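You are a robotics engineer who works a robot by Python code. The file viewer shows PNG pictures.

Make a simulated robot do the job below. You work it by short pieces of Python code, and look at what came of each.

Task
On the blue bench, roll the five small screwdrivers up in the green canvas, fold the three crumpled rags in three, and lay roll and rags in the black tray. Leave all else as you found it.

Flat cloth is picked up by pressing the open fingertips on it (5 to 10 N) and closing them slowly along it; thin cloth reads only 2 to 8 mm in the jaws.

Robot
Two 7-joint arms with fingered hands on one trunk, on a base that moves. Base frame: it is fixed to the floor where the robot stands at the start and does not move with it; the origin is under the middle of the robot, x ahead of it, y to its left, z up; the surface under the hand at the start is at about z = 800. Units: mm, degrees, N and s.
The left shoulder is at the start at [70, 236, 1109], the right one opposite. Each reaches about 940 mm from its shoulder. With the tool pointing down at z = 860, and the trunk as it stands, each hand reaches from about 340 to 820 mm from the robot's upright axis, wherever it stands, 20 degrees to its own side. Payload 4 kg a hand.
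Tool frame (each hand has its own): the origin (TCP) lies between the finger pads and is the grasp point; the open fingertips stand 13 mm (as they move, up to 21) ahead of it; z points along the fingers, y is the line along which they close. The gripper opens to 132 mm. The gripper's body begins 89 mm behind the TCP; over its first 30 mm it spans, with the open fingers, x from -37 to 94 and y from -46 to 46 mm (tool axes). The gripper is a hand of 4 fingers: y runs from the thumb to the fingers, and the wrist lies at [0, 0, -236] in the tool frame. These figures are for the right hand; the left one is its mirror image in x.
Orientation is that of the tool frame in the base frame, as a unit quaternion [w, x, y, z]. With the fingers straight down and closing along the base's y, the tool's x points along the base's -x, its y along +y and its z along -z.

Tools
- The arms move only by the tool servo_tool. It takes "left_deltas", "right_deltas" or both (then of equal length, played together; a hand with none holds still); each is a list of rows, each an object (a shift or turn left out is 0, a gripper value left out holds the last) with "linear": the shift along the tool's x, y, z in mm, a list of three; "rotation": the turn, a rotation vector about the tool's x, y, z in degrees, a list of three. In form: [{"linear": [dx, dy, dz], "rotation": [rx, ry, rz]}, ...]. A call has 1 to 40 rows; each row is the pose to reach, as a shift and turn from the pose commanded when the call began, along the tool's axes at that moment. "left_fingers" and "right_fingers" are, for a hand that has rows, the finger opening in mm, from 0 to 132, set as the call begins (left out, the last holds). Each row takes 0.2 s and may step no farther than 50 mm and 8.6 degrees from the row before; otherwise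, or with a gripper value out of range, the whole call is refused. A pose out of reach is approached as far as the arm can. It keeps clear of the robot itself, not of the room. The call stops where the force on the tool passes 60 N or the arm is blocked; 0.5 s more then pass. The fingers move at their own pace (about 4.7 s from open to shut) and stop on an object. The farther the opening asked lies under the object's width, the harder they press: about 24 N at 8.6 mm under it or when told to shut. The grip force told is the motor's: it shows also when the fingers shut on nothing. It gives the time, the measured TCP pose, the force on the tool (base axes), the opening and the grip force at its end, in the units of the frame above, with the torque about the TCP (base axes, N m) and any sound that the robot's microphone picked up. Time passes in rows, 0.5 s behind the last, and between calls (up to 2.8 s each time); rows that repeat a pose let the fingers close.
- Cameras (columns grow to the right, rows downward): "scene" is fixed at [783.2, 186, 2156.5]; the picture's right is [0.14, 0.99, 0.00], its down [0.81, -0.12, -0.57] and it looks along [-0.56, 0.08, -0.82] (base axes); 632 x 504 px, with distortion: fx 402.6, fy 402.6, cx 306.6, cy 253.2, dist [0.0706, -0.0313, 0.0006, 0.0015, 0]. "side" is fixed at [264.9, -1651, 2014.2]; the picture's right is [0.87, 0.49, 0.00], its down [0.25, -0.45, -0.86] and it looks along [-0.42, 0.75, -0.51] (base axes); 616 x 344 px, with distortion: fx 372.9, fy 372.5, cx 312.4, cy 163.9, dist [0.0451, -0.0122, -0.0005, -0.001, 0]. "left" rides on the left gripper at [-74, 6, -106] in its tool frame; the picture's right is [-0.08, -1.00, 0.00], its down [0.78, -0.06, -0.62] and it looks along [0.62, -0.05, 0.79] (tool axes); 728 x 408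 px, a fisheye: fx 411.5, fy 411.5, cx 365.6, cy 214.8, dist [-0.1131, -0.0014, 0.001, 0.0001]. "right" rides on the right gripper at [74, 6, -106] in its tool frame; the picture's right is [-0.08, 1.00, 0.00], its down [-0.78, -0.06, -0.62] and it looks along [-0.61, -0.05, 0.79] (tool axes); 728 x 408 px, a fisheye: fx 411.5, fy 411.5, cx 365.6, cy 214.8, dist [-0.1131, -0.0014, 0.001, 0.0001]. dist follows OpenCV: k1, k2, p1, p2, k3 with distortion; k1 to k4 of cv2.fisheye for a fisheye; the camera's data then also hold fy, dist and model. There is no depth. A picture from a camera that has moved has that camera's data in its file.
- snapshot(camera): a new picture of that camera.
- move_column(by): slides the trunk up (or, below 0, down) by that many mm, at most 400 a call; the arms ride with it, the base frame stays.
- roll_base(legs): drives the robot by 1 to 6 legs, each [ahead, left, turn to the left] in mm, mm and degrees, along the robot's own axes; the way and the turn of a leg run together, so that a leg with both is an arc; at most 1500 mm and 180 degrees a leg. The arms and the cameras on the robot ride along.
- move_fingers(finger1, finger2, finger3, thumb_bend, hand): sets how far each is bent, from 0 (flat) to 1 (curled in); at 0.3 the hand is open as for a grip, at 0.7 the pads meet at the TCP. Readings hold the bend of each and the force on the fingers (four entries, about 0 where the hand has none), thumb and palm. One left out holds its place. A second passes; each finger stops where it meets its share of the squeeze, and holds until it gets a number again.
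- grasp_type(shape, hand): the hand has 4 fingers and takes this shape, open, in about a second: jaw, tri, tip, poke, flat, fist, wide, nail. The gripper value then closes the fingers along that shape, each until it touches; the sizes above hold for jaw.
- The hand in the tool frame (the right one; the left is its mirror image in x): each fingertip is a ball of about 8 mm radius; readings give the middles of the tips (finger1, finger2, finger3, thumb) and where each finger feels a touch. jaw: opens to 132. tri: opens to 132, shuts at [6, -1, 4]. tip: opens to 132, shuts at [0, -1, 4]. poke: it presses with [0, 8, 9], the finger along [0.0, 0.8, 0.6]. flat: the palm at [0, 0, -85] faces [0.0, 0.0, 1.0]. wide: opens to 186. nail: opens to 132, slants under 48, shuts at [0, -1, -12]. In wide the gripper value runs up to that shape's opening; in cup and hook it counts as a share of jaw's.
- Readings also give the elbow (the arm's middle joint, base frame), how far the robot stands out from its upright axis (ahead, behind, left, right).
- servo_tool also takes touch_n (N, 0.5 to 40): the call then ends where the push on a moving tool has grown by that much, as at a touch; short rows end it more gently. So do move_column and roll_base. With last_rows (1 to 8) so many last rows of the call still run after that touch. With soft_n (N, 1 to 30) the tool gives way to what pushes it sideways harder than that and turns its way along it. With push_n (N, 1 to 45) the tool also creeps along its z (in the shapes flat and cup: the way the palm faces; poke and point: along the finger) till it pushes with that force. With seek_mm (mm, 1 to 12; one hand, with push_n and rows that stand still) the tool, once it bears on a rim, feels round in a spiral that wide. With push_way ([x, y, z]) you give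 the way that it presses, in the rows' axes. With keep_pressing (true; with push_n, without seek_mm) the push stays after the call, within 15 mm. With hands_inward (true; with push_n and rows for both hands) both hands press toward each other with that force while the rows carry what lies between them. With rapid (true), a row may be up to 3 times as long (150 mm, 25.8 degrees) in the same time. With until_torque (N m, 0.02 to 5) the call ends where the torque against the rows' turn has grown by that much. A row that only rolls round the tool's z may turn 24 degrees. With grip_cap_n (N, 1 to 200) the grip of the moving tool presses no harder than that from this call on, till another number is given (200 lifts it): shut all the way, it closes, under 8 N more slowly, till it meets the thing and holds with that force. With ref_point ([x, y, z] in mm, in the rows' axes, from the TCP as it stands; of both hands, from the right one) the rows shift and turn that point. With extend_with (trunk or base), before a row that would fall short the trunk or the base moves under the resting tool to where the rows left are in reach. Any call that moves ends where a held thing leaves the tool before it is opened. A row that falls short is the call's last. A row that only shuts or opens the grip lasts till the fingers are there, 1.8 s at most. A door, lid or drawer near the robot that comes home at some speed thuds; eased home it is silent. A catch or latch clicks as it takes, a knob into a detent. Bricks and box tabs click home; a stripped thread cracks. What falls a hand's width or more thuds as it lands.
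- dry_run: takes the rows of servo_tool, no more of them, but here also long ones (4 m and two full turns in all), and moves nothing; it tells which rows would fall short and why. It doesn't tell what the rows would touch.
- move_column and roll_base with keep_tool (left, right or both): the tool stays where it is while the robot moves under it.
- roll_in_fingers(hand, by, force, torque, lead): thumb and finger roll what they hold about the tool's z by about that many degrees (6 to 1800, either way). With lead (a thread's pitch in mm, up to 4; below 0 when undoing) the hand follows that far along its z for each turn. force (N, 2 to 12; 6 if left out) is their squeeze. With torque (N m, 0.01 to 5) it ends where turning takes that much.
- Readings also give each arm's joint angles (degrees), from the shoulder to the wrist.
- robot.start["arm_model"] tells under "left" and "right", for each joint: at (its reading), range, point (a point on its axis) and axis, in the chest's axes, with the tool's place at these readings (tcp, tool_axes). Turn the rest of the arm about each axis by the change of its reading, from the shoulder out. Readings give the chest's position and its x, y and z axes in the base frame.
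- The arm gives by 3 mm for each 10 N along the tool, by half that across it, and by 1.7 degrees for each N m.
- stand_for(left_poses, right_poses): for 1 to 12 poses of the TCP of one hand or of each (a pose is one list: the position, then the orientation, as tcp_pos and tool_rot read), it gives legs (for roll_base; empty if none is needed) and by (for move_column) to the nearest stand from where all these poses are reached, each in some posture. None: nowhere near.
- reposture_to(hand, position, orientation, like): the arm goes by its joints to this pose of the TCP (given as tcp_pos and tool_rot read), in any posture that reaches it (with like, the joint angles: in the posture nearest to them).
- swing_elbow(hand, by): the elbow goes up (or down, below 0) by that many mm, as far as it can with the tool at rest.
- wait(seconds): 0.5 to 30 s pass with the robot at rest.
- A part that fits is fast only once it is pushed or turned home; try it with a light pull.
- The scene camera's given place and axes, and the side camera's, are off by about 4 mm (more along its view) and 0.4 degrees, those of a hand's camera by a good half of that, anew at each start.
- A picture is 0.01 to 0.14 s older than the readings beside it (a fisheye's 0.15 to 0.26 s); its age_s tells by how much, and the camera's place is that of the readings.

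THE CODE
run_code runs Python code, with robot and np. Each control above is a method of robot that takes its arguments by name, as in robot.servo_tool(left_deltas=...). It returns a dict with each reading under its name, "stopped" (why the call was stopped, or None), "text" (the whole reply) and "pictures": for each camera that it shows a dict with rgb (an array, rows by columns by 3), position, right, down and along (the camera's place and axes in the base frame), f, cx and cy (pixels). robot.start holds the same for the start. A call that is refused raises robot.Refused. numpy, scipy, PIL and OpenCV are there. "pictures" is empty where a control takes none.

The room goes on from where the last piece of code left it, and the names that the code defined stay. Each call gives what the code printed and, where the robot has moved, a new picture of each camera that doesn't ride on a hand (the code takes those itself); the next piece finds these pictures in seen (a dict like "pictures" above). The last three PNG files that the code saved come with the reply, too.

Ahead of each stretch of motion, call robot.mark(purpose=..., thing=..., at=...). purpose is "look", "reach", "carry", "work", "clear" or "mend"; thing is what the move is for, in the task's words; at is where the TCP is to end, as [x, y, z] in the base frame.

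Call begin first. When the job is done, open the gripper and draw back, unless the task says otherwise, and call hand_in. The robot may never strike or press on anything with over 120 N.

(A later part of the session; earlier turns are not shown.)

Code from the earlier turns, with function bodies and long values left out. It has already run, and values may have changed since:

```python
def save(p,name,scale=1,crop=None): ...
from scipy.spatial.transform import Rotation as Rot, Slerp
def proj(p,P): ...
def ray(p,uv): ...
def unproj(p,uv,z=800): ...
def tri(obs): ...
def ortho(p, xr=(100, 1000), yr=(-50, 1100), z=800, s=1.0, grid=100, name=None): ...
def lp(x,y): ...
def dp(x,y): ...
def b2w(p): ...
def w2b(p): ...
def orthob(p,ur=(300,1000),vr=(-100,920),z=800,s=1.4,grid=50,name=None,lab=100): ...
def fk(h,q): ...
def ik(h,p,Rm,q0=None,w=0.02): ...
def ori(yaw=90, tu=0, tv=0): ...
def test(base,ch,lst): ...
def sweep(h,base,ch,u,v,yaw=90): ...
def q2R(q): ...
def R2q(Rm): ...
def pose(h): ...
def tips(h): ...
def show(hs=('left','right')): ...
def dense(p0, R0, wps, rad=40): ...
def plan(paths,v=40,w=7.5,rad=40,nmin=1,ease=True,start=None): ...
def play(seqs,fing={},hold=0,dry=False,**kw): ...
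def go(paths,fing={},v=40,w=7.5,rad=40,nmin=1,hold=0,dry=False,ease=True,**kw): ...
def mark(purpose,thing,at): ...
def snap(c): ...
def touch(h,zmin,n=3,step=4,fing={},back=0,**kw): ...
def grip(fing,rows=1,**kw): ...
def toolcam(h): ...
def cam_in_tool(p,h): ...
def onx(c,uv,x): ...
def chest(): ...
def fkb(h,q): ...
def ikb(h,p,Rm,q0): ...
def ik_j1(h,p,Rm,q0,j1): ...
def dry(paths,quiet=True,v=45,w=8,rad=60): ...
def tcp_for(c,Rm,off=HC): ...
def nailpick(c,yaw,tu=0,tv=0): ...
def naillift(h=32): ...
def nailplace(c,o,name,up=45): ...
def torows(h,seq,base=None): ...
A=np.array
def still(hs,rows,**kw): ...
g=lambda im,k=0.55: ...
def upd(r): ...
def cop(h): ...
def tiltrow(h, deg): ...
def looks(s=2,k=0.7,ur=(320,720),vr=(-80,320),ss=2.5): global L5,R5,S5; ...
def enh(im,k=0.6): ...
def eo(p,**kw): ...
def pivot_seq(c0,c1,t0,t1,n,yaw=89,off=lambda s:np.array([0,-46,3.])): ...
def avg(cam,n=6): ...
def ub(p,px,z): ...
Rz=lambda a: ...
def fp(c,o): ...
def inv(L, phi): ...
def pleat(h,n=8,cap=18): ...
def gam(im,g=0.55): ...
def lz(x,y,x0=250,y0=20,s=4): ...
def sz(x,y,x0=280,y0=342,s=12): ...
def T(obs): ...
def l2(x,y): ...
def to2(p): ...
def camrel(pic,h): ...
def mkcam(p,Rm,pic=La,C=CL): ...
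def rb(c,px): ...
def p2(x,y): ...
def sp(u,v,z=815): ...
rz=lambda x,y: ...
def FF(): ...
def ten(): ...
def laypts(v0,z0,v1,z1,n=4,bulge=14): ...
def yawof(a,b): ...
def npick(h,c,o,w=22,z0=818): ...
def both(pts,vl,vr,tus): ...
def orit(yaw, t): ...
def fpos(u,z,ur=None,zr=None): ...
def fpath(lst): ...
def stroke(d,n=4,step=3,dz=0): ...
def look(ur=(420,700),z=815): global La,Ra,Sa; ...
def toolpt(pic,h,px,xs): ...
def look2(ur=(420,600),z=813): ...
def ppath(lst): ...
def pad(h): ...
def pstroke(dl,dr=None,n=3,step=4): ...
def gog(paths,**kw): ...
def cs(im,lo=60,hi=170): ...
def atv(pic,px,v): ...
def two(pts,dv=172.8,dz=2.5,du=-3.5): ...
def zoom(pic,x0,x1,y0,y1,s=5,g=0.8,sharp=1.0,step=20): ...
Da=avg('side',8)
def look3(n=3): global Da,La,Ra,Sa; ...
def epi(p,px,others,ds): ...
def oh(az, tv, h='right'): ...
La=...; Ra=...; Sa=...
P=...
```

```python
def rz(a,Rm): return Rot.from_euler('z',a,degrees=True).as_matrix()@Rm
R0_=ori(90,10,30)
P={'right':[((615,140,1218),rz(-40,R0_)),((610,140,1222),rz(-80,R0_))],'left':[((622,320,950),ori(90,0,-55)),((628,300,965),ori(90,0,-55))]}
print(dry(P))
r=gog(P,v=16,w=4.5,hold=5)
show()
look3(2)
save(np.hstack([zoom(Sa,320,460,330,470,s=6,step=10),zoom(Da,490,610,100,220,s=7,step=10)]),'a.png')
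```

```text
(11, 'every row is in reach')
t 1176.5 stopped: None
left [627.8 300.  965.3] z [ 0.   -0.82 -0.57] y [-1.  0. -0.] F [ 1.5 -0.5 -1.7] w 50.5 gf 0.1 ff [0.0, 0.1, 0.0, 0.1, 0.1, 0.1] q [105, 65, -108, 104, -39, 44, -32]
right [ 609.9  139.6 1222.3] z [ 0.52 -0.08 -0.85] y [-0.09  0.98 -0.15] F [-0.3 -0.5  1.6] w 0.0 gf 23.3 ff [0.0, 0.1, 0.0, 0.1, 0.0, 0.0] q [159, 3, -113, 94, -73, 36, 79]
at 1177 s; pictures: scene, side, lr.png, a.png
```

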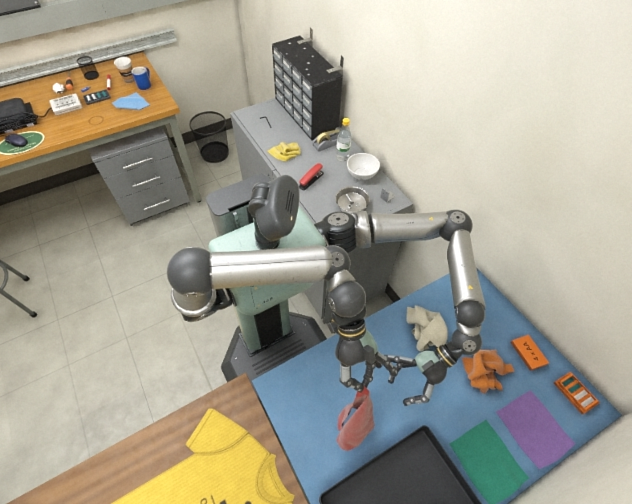

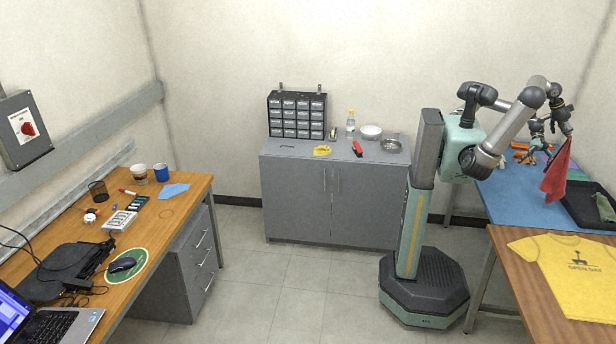

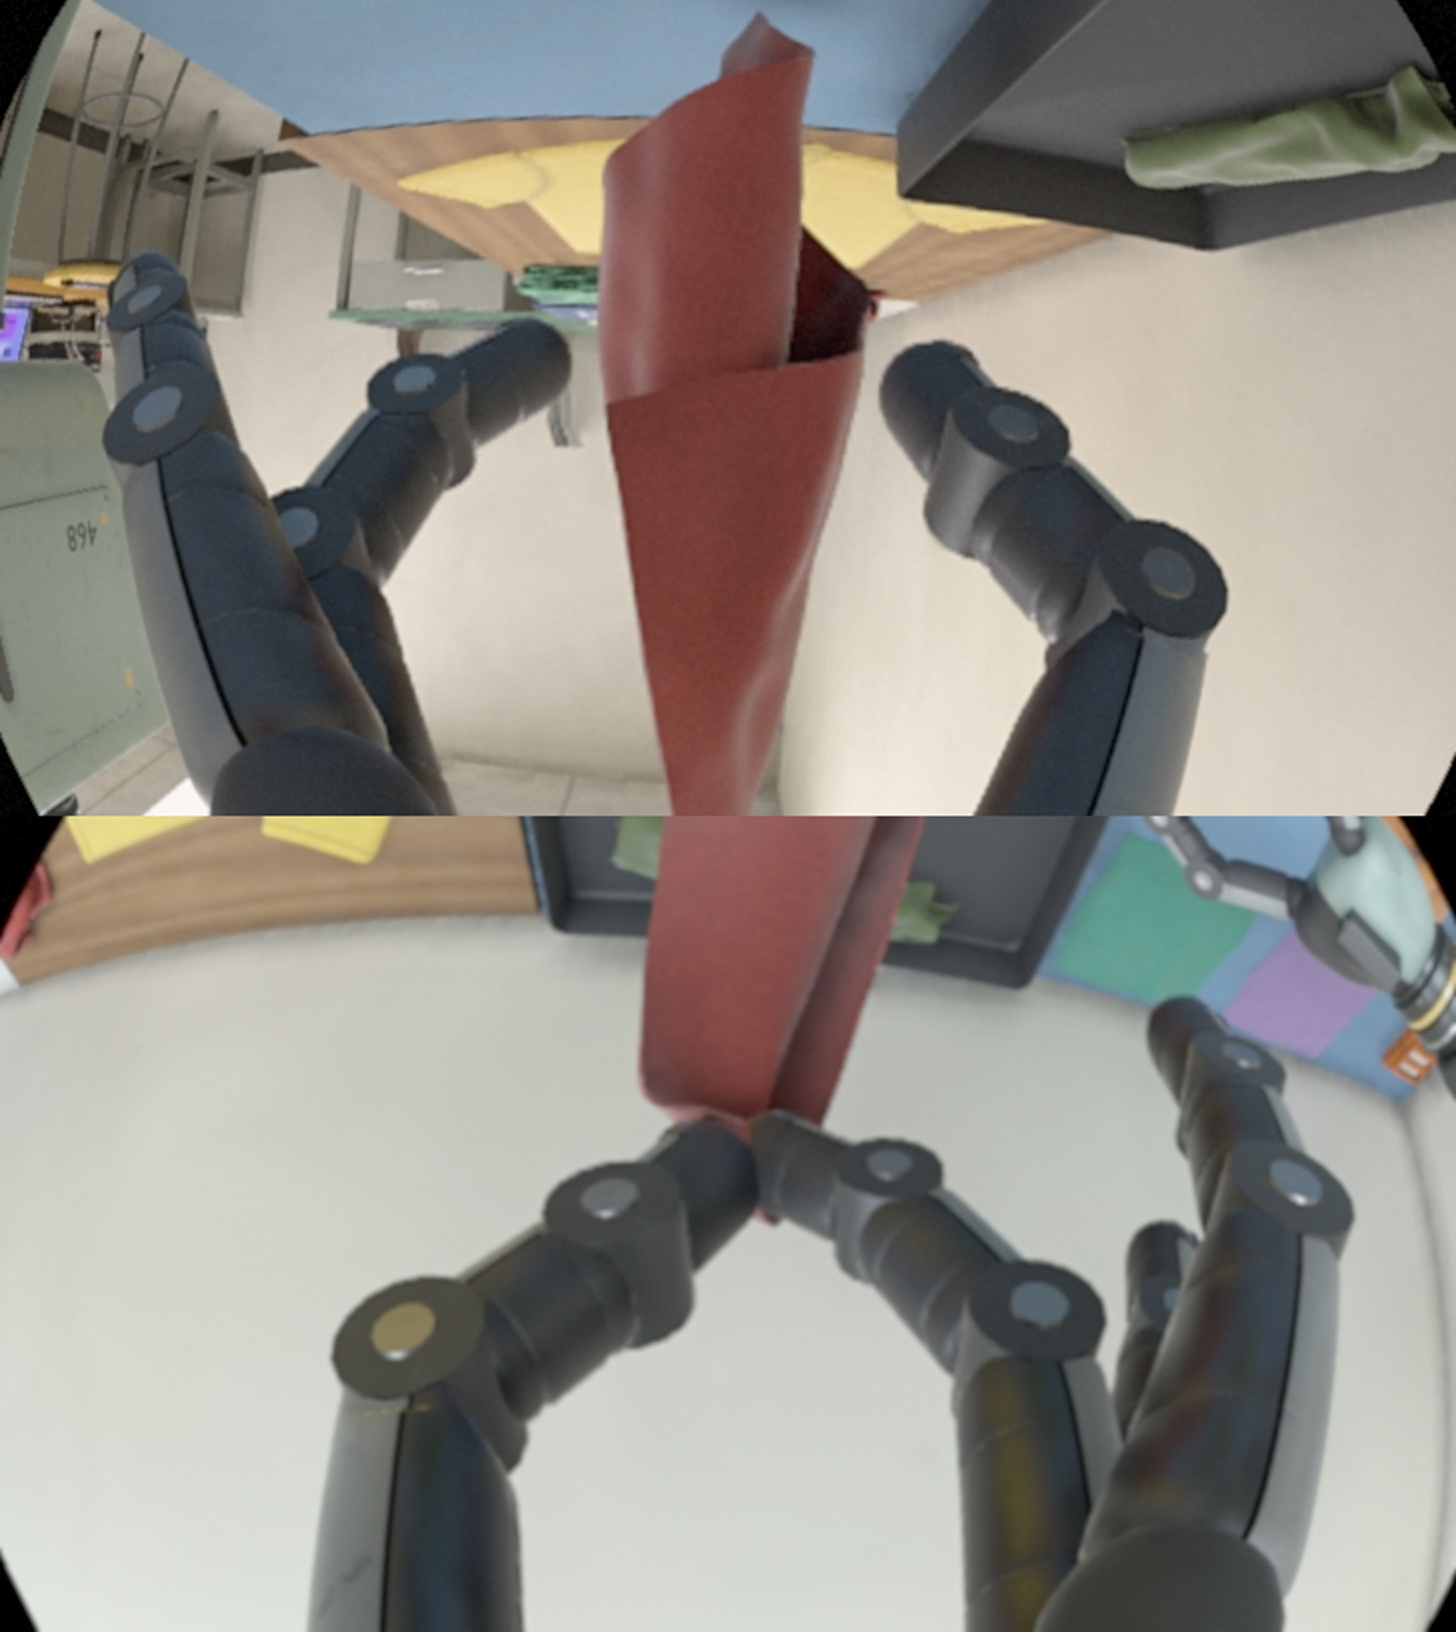

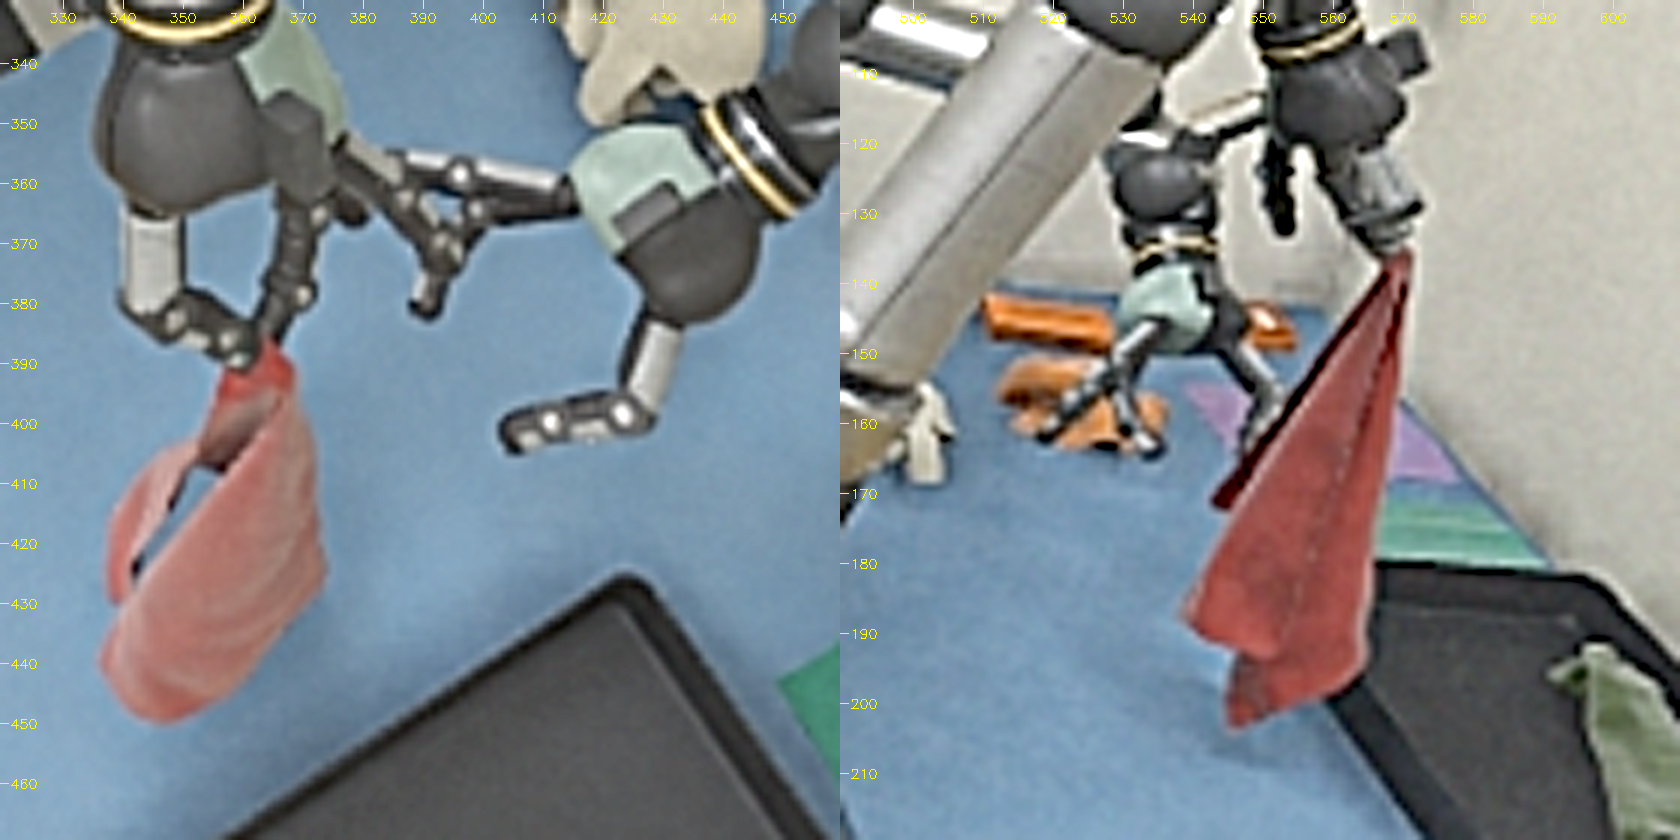

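```python
look3(4)
save(np.hstack([zoom(La,270,470,10,400,s=3,g=0.6),zoom(Da,520,580,130,208,s=15,step=10)]),'lr.png')
print('A',T([(La,(303,201)),(Da,(543,171.5))]))
for a in (-110,-125,-140):
    print(a,dry({'right':[((610,140,1222),rz(a,ori(90,10,30)))]}), dry({'right':[((610,140,1222),rz(a,ori(90,10,10)))]}))
for a in (30,45,60):
    print(a,dry({'left':[((570,250,975),oh(a,-55)),((600,200,975),oh(a,-55))]}))
```

```text
A (array([594.9, 189.8, 971.3]), ([array([-1.3, -1.1]), array([ 0.2, -0.1])],))
-110 (4, 'every row is in reach') (5, "right hand would fall short: row 5 (row 5: the arm would meet the robot's body; short by 0.0 mm and 10.0 degrees; the last pose is in reach with the trunk moved by -50.0 mm; with extend_with the robot looks for a place from which the rows are in reach)")
-125 (6, "right hand would fall short: row 5, 6 (row 5: the arm would meet the robot's body; short by 0.0 mm and 7.0 degrees; the last pose is in reach with the trunk moved by 250.0 mm; with extend_with the robot looks for a place from which the rows are in reach)") (7, "right hand would fall short: row 5, 6, 7 (row 5: the arm would meet the robot's body; short by 0.0 mm and 5.0 degrees; another posture of the arm reaches the last pose; with extend_with the robot looks for a place from which the rows are in reach)")
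-140 (8, "right hand would fall short: row 5, 6, 7, 8 (row 5: the arm would meet the robot's body; short by 0.0 mm and 7.0 degrees; no clear posture reaches the last pose from here; it does with the base 71.0 mm ahead and 71.0 to the left and the trunk moved by 150.0; it does with the tool turned by [11.0, -6.0, 8.0] degrees about the base axes; with extend_with the robot looks for a place from which the rows are in reach)") (8, "right hand would fall short: row 5, 6, 7, 8 (row 5: the arm would meet the robot's body; short by 0.0 mm and 6.0 degrees; another posture of the arm reaches the last pose; with extend_with the robot looks for a place from which the rows are in reach)")
30 (5, 'every row is in reach')
45 (7, 'every row is in reach')
60 (9, 'left hand would fall short: row 7, 8, 9 (row 7: joint 4 at its end (1 is at the shoulder); short by 7.0 mm and 7.0 degrees; another posture of the arm reaches the last pose; with extend_with the robot looks for a place from which the rows are in reach)')
at 1177 s; pictures: scene, side, lr.png
```

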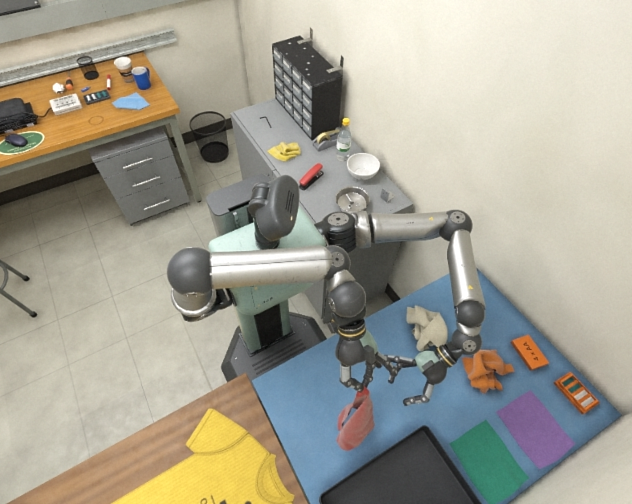

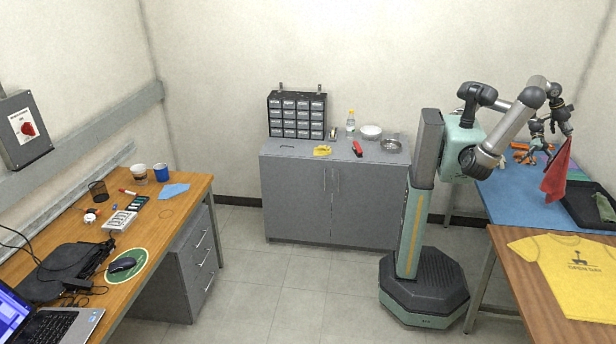

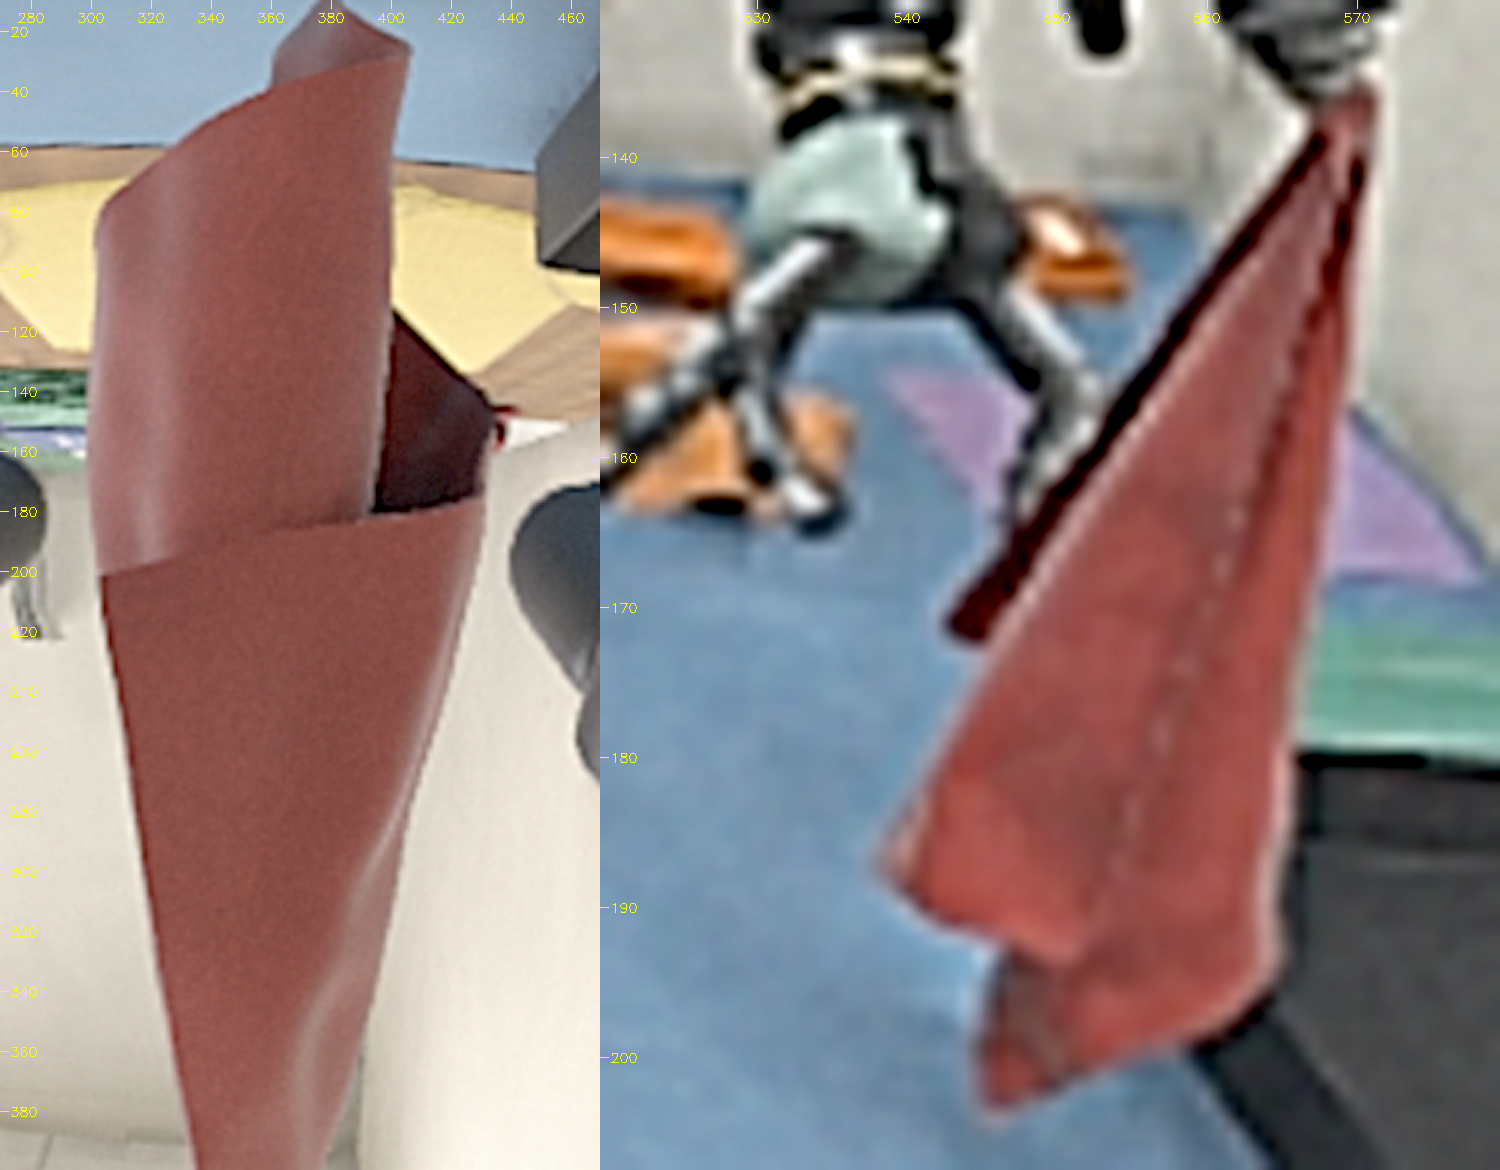

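```python
oL=oh(43,-55)
P={'right':[((612,140,1222),rz(-95,R0_)),((614,140,1222),rz(-107,R0_))],'left':[((590,275,975),oh(25,-55)),((585,232,985),oL)]}
print(dry(P))
r=gog(P,v=14,w=4.5,hold=5,fing={'left':40})
show()
look3(2)
save(np.hstack([zoom(Sa,320,460,330,470,s=6,step=10),zoom(Da,490,610,100,220,s=7,step=10)]),'a.png')
```

```text
(6, 'every row is in reach')
t 1180.4 stopped: None
left [585.5 232.2 985.2] z [ 0.56 -0.6  -0.58] y [-0.73 -0.69  0.  ] F [ 1.5  0.2 -2.3] w 38.4 gf 0.1 ff [0.0, 0.0, 0.1, 0.0, 0.0, 0.1] q [107, 70, -104, 142, -36, -17, 20]
right [ 614.4  140.1 1221.9] z [ 0.42 -0.31 -0.85] y [ 0.37  0.92 -0.15] F [-0.4 -0.2  2.2] w 0.0 gf 24.0 ff [0.0, 0.0, 0.0, 0.0, 0.0, 0.0] q [162, -14, -124, 79, -79, 50, 91]
at 1181 s; pictures: scene, side, lr.png, a.png
```

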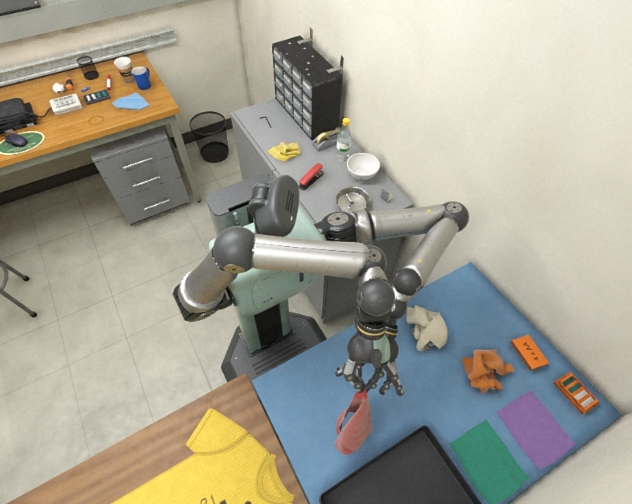

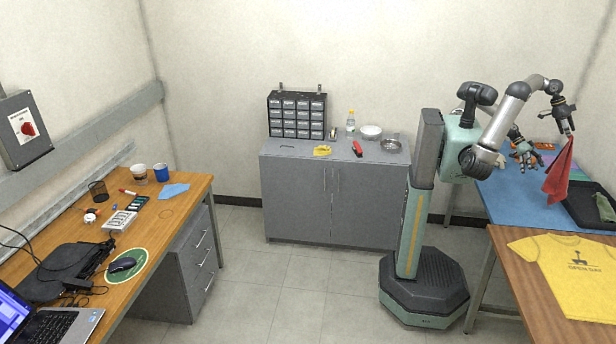

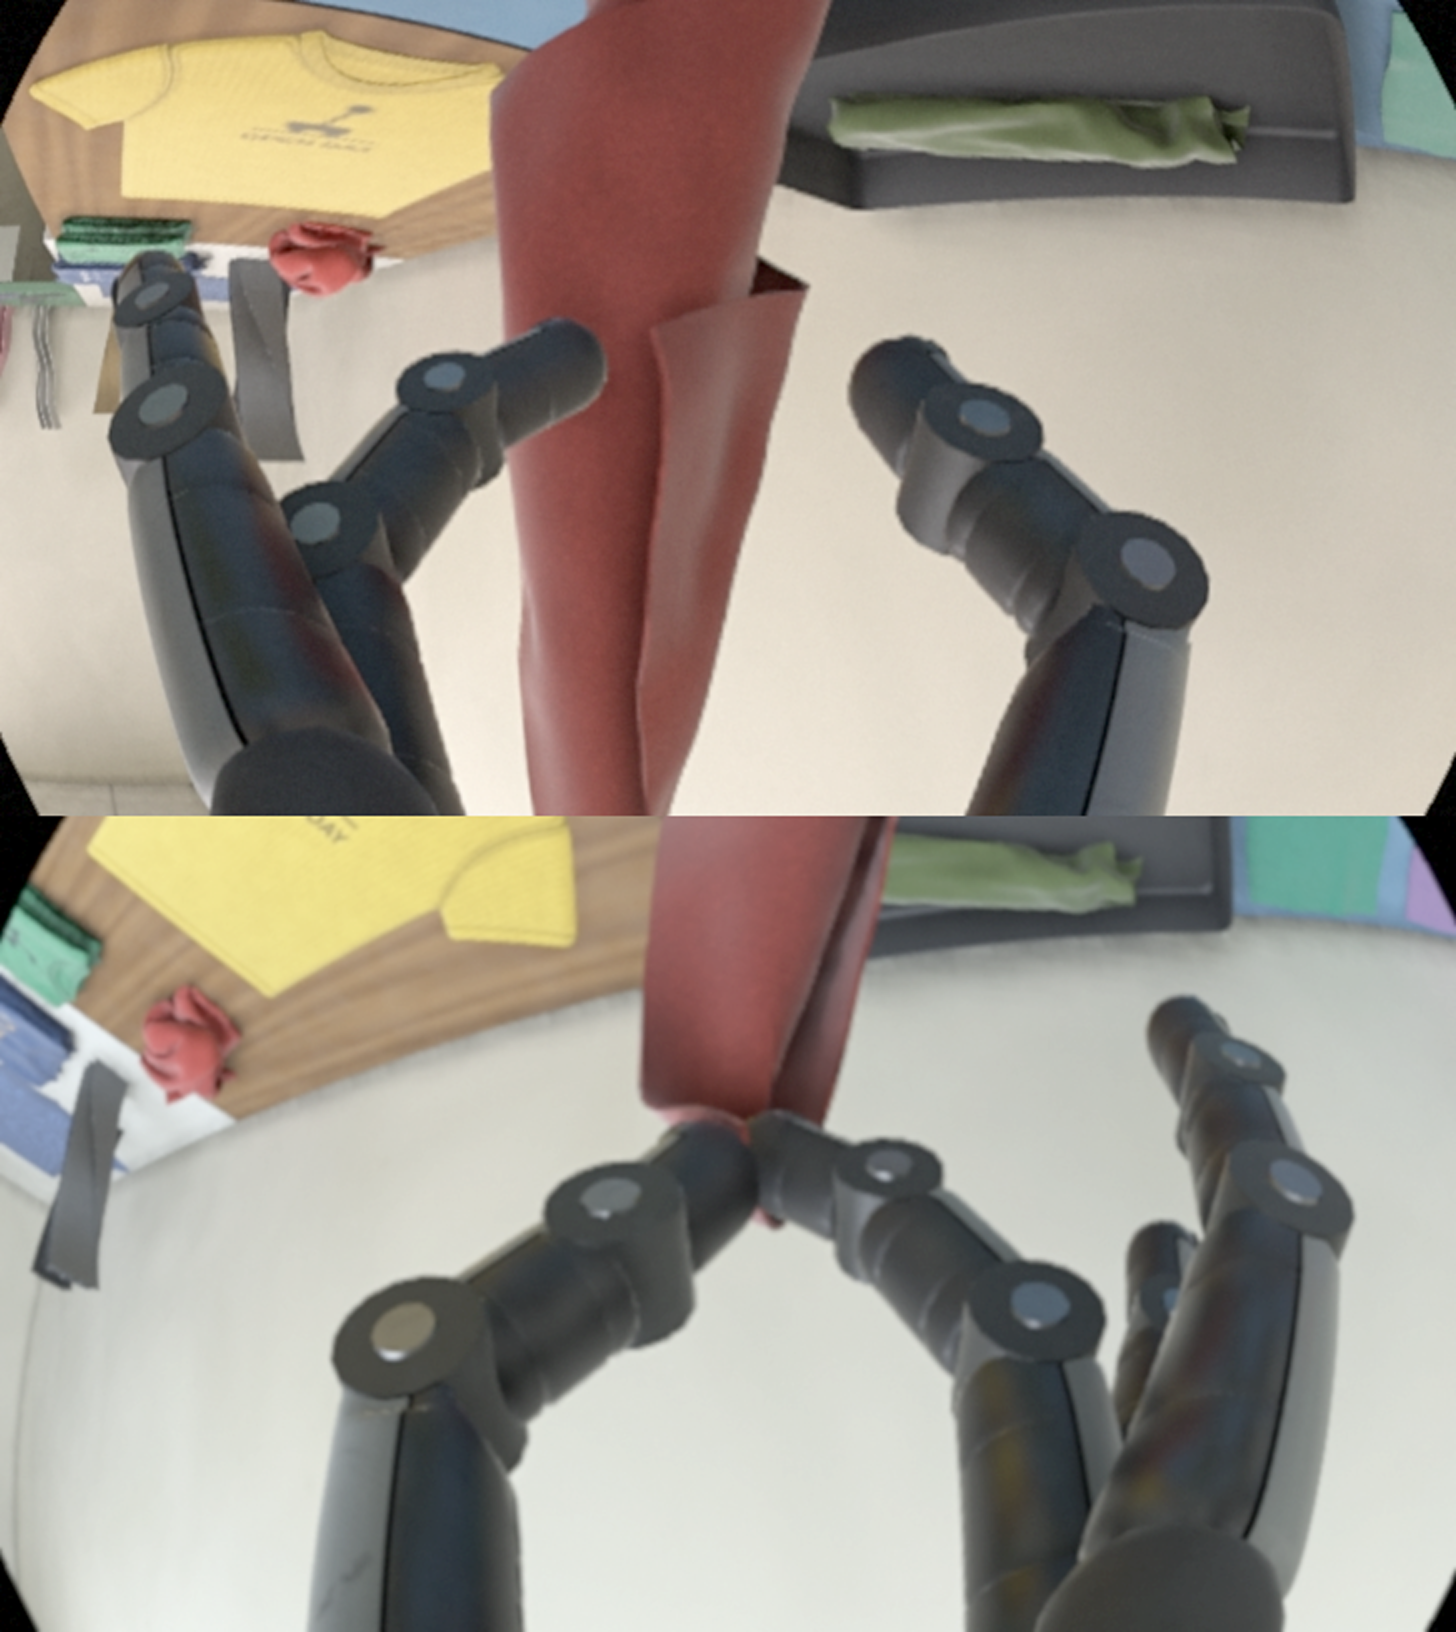

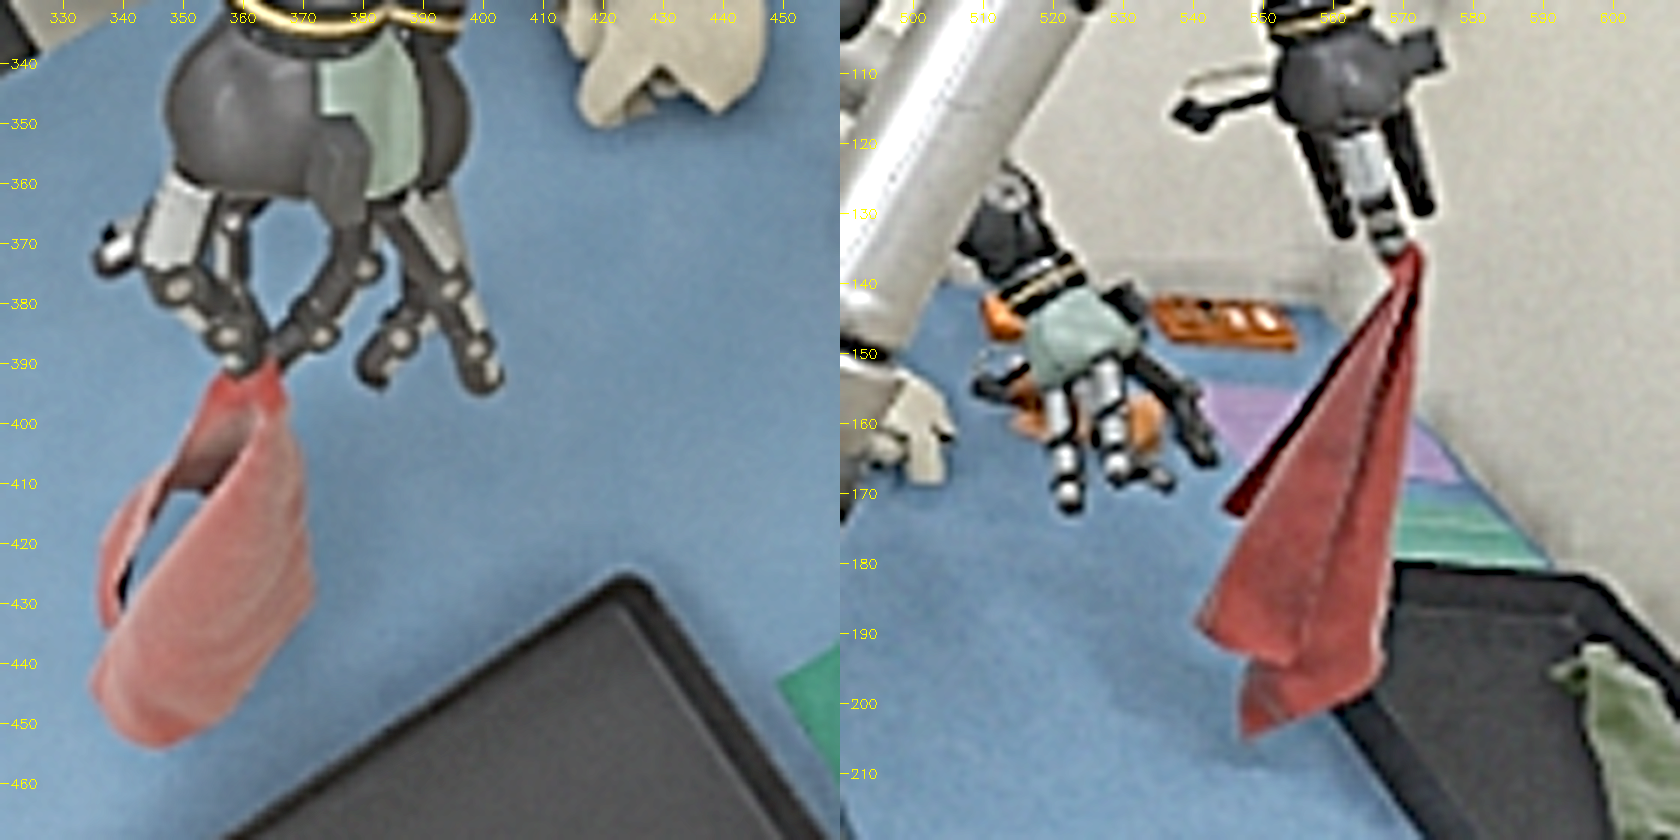

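```python
look3(3)
save(np.hstack([zoom(La,290,440,110,270,s=6,g=0.6),zoom(Da,520,568,145,193,s=20,step=10)]),'lr.png')
print('A',T([(La,(326,164)),(Da,(544.5,172.5))]))
print(tips('left').round(1),[np.round(proj(Da,b2w(x)),1) for x in tips('left')],[np.round(proj(La,b2w(x)),1) for x in tips('left')])
```

```text
A (array([602.6, 187.2, 970.8]), ([array([-3.9, -8. ]), array([ 0.4, -0.6])],))
[[ 498.   179.2  972.2]
 [ 567.9  209.7  982.2]
 [ 513.9  158.7 1011. ]
 [ 609.2  251.   983. ]] [array([523.8, 170.9]), array([536.8, 167.3]), array([530.7, 166.8]), array([542.4, 163.7])] [array([ 77.5, 139.9]), array([282.2, 178.1]), array([103.6, 245.1]), array([459.2, 192.7])]
at 1181 s; pictures: lr.png
```

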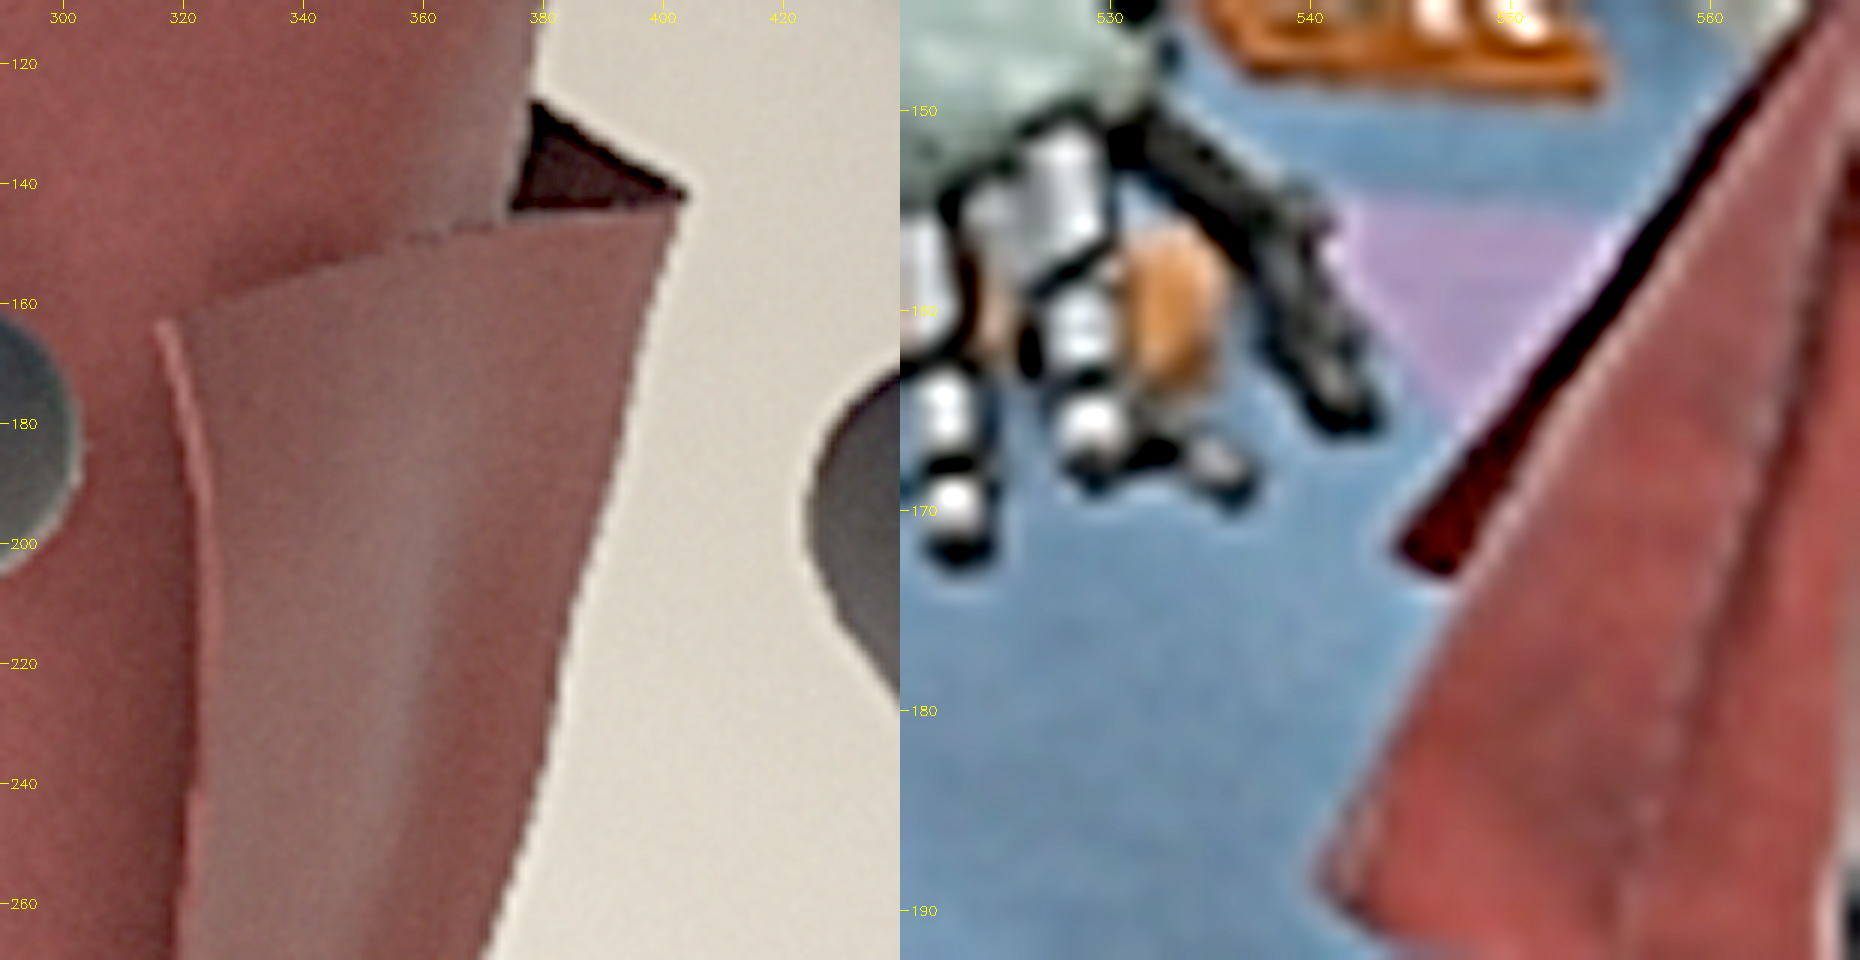

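```python
Ac=T([(La,(317,163)),(Da,(545.3,171.0))]); print(Ac)
Ac=Ac[0]
tgt=Ac+A([10,-5,10])
p=tgt-oL@A([0,-1,4])
mark('reach','red rag',p)
r=gog({'left':[(p-oL@A([0,0,22])+A([0,0,-8]),oL),(p,oL)]},v=10,hold=3,fing={'left':34})
show(['left'])
look3(2)
save(np.hstack([zoom(Sa,320,420,350,460,s=8,step=10),zoom(Da,515,595,130,218,s=10,step=10)]),'a.png')
```

```text
(array([601.7, 186.4, 975.2]), ([array([1.5, 3.1]), array([-0.2,  0.2])],))
t 1183.3 stopped: None
left [608.6 183.1 987.4] z [ 0.56 -0.6  -0.57] y [-0.73 -0.68 -0.  ] F [ 1.1 -0.2 -2.3] w 34.6 gf 0.1 ff [0.0, 0.1, 0.1, 0.0, 0.0, 0.0] q [105, 59, -102, 138, -36, -21, 24]
at 1183 s; pictures: scene, side, lr.png, a.png
```

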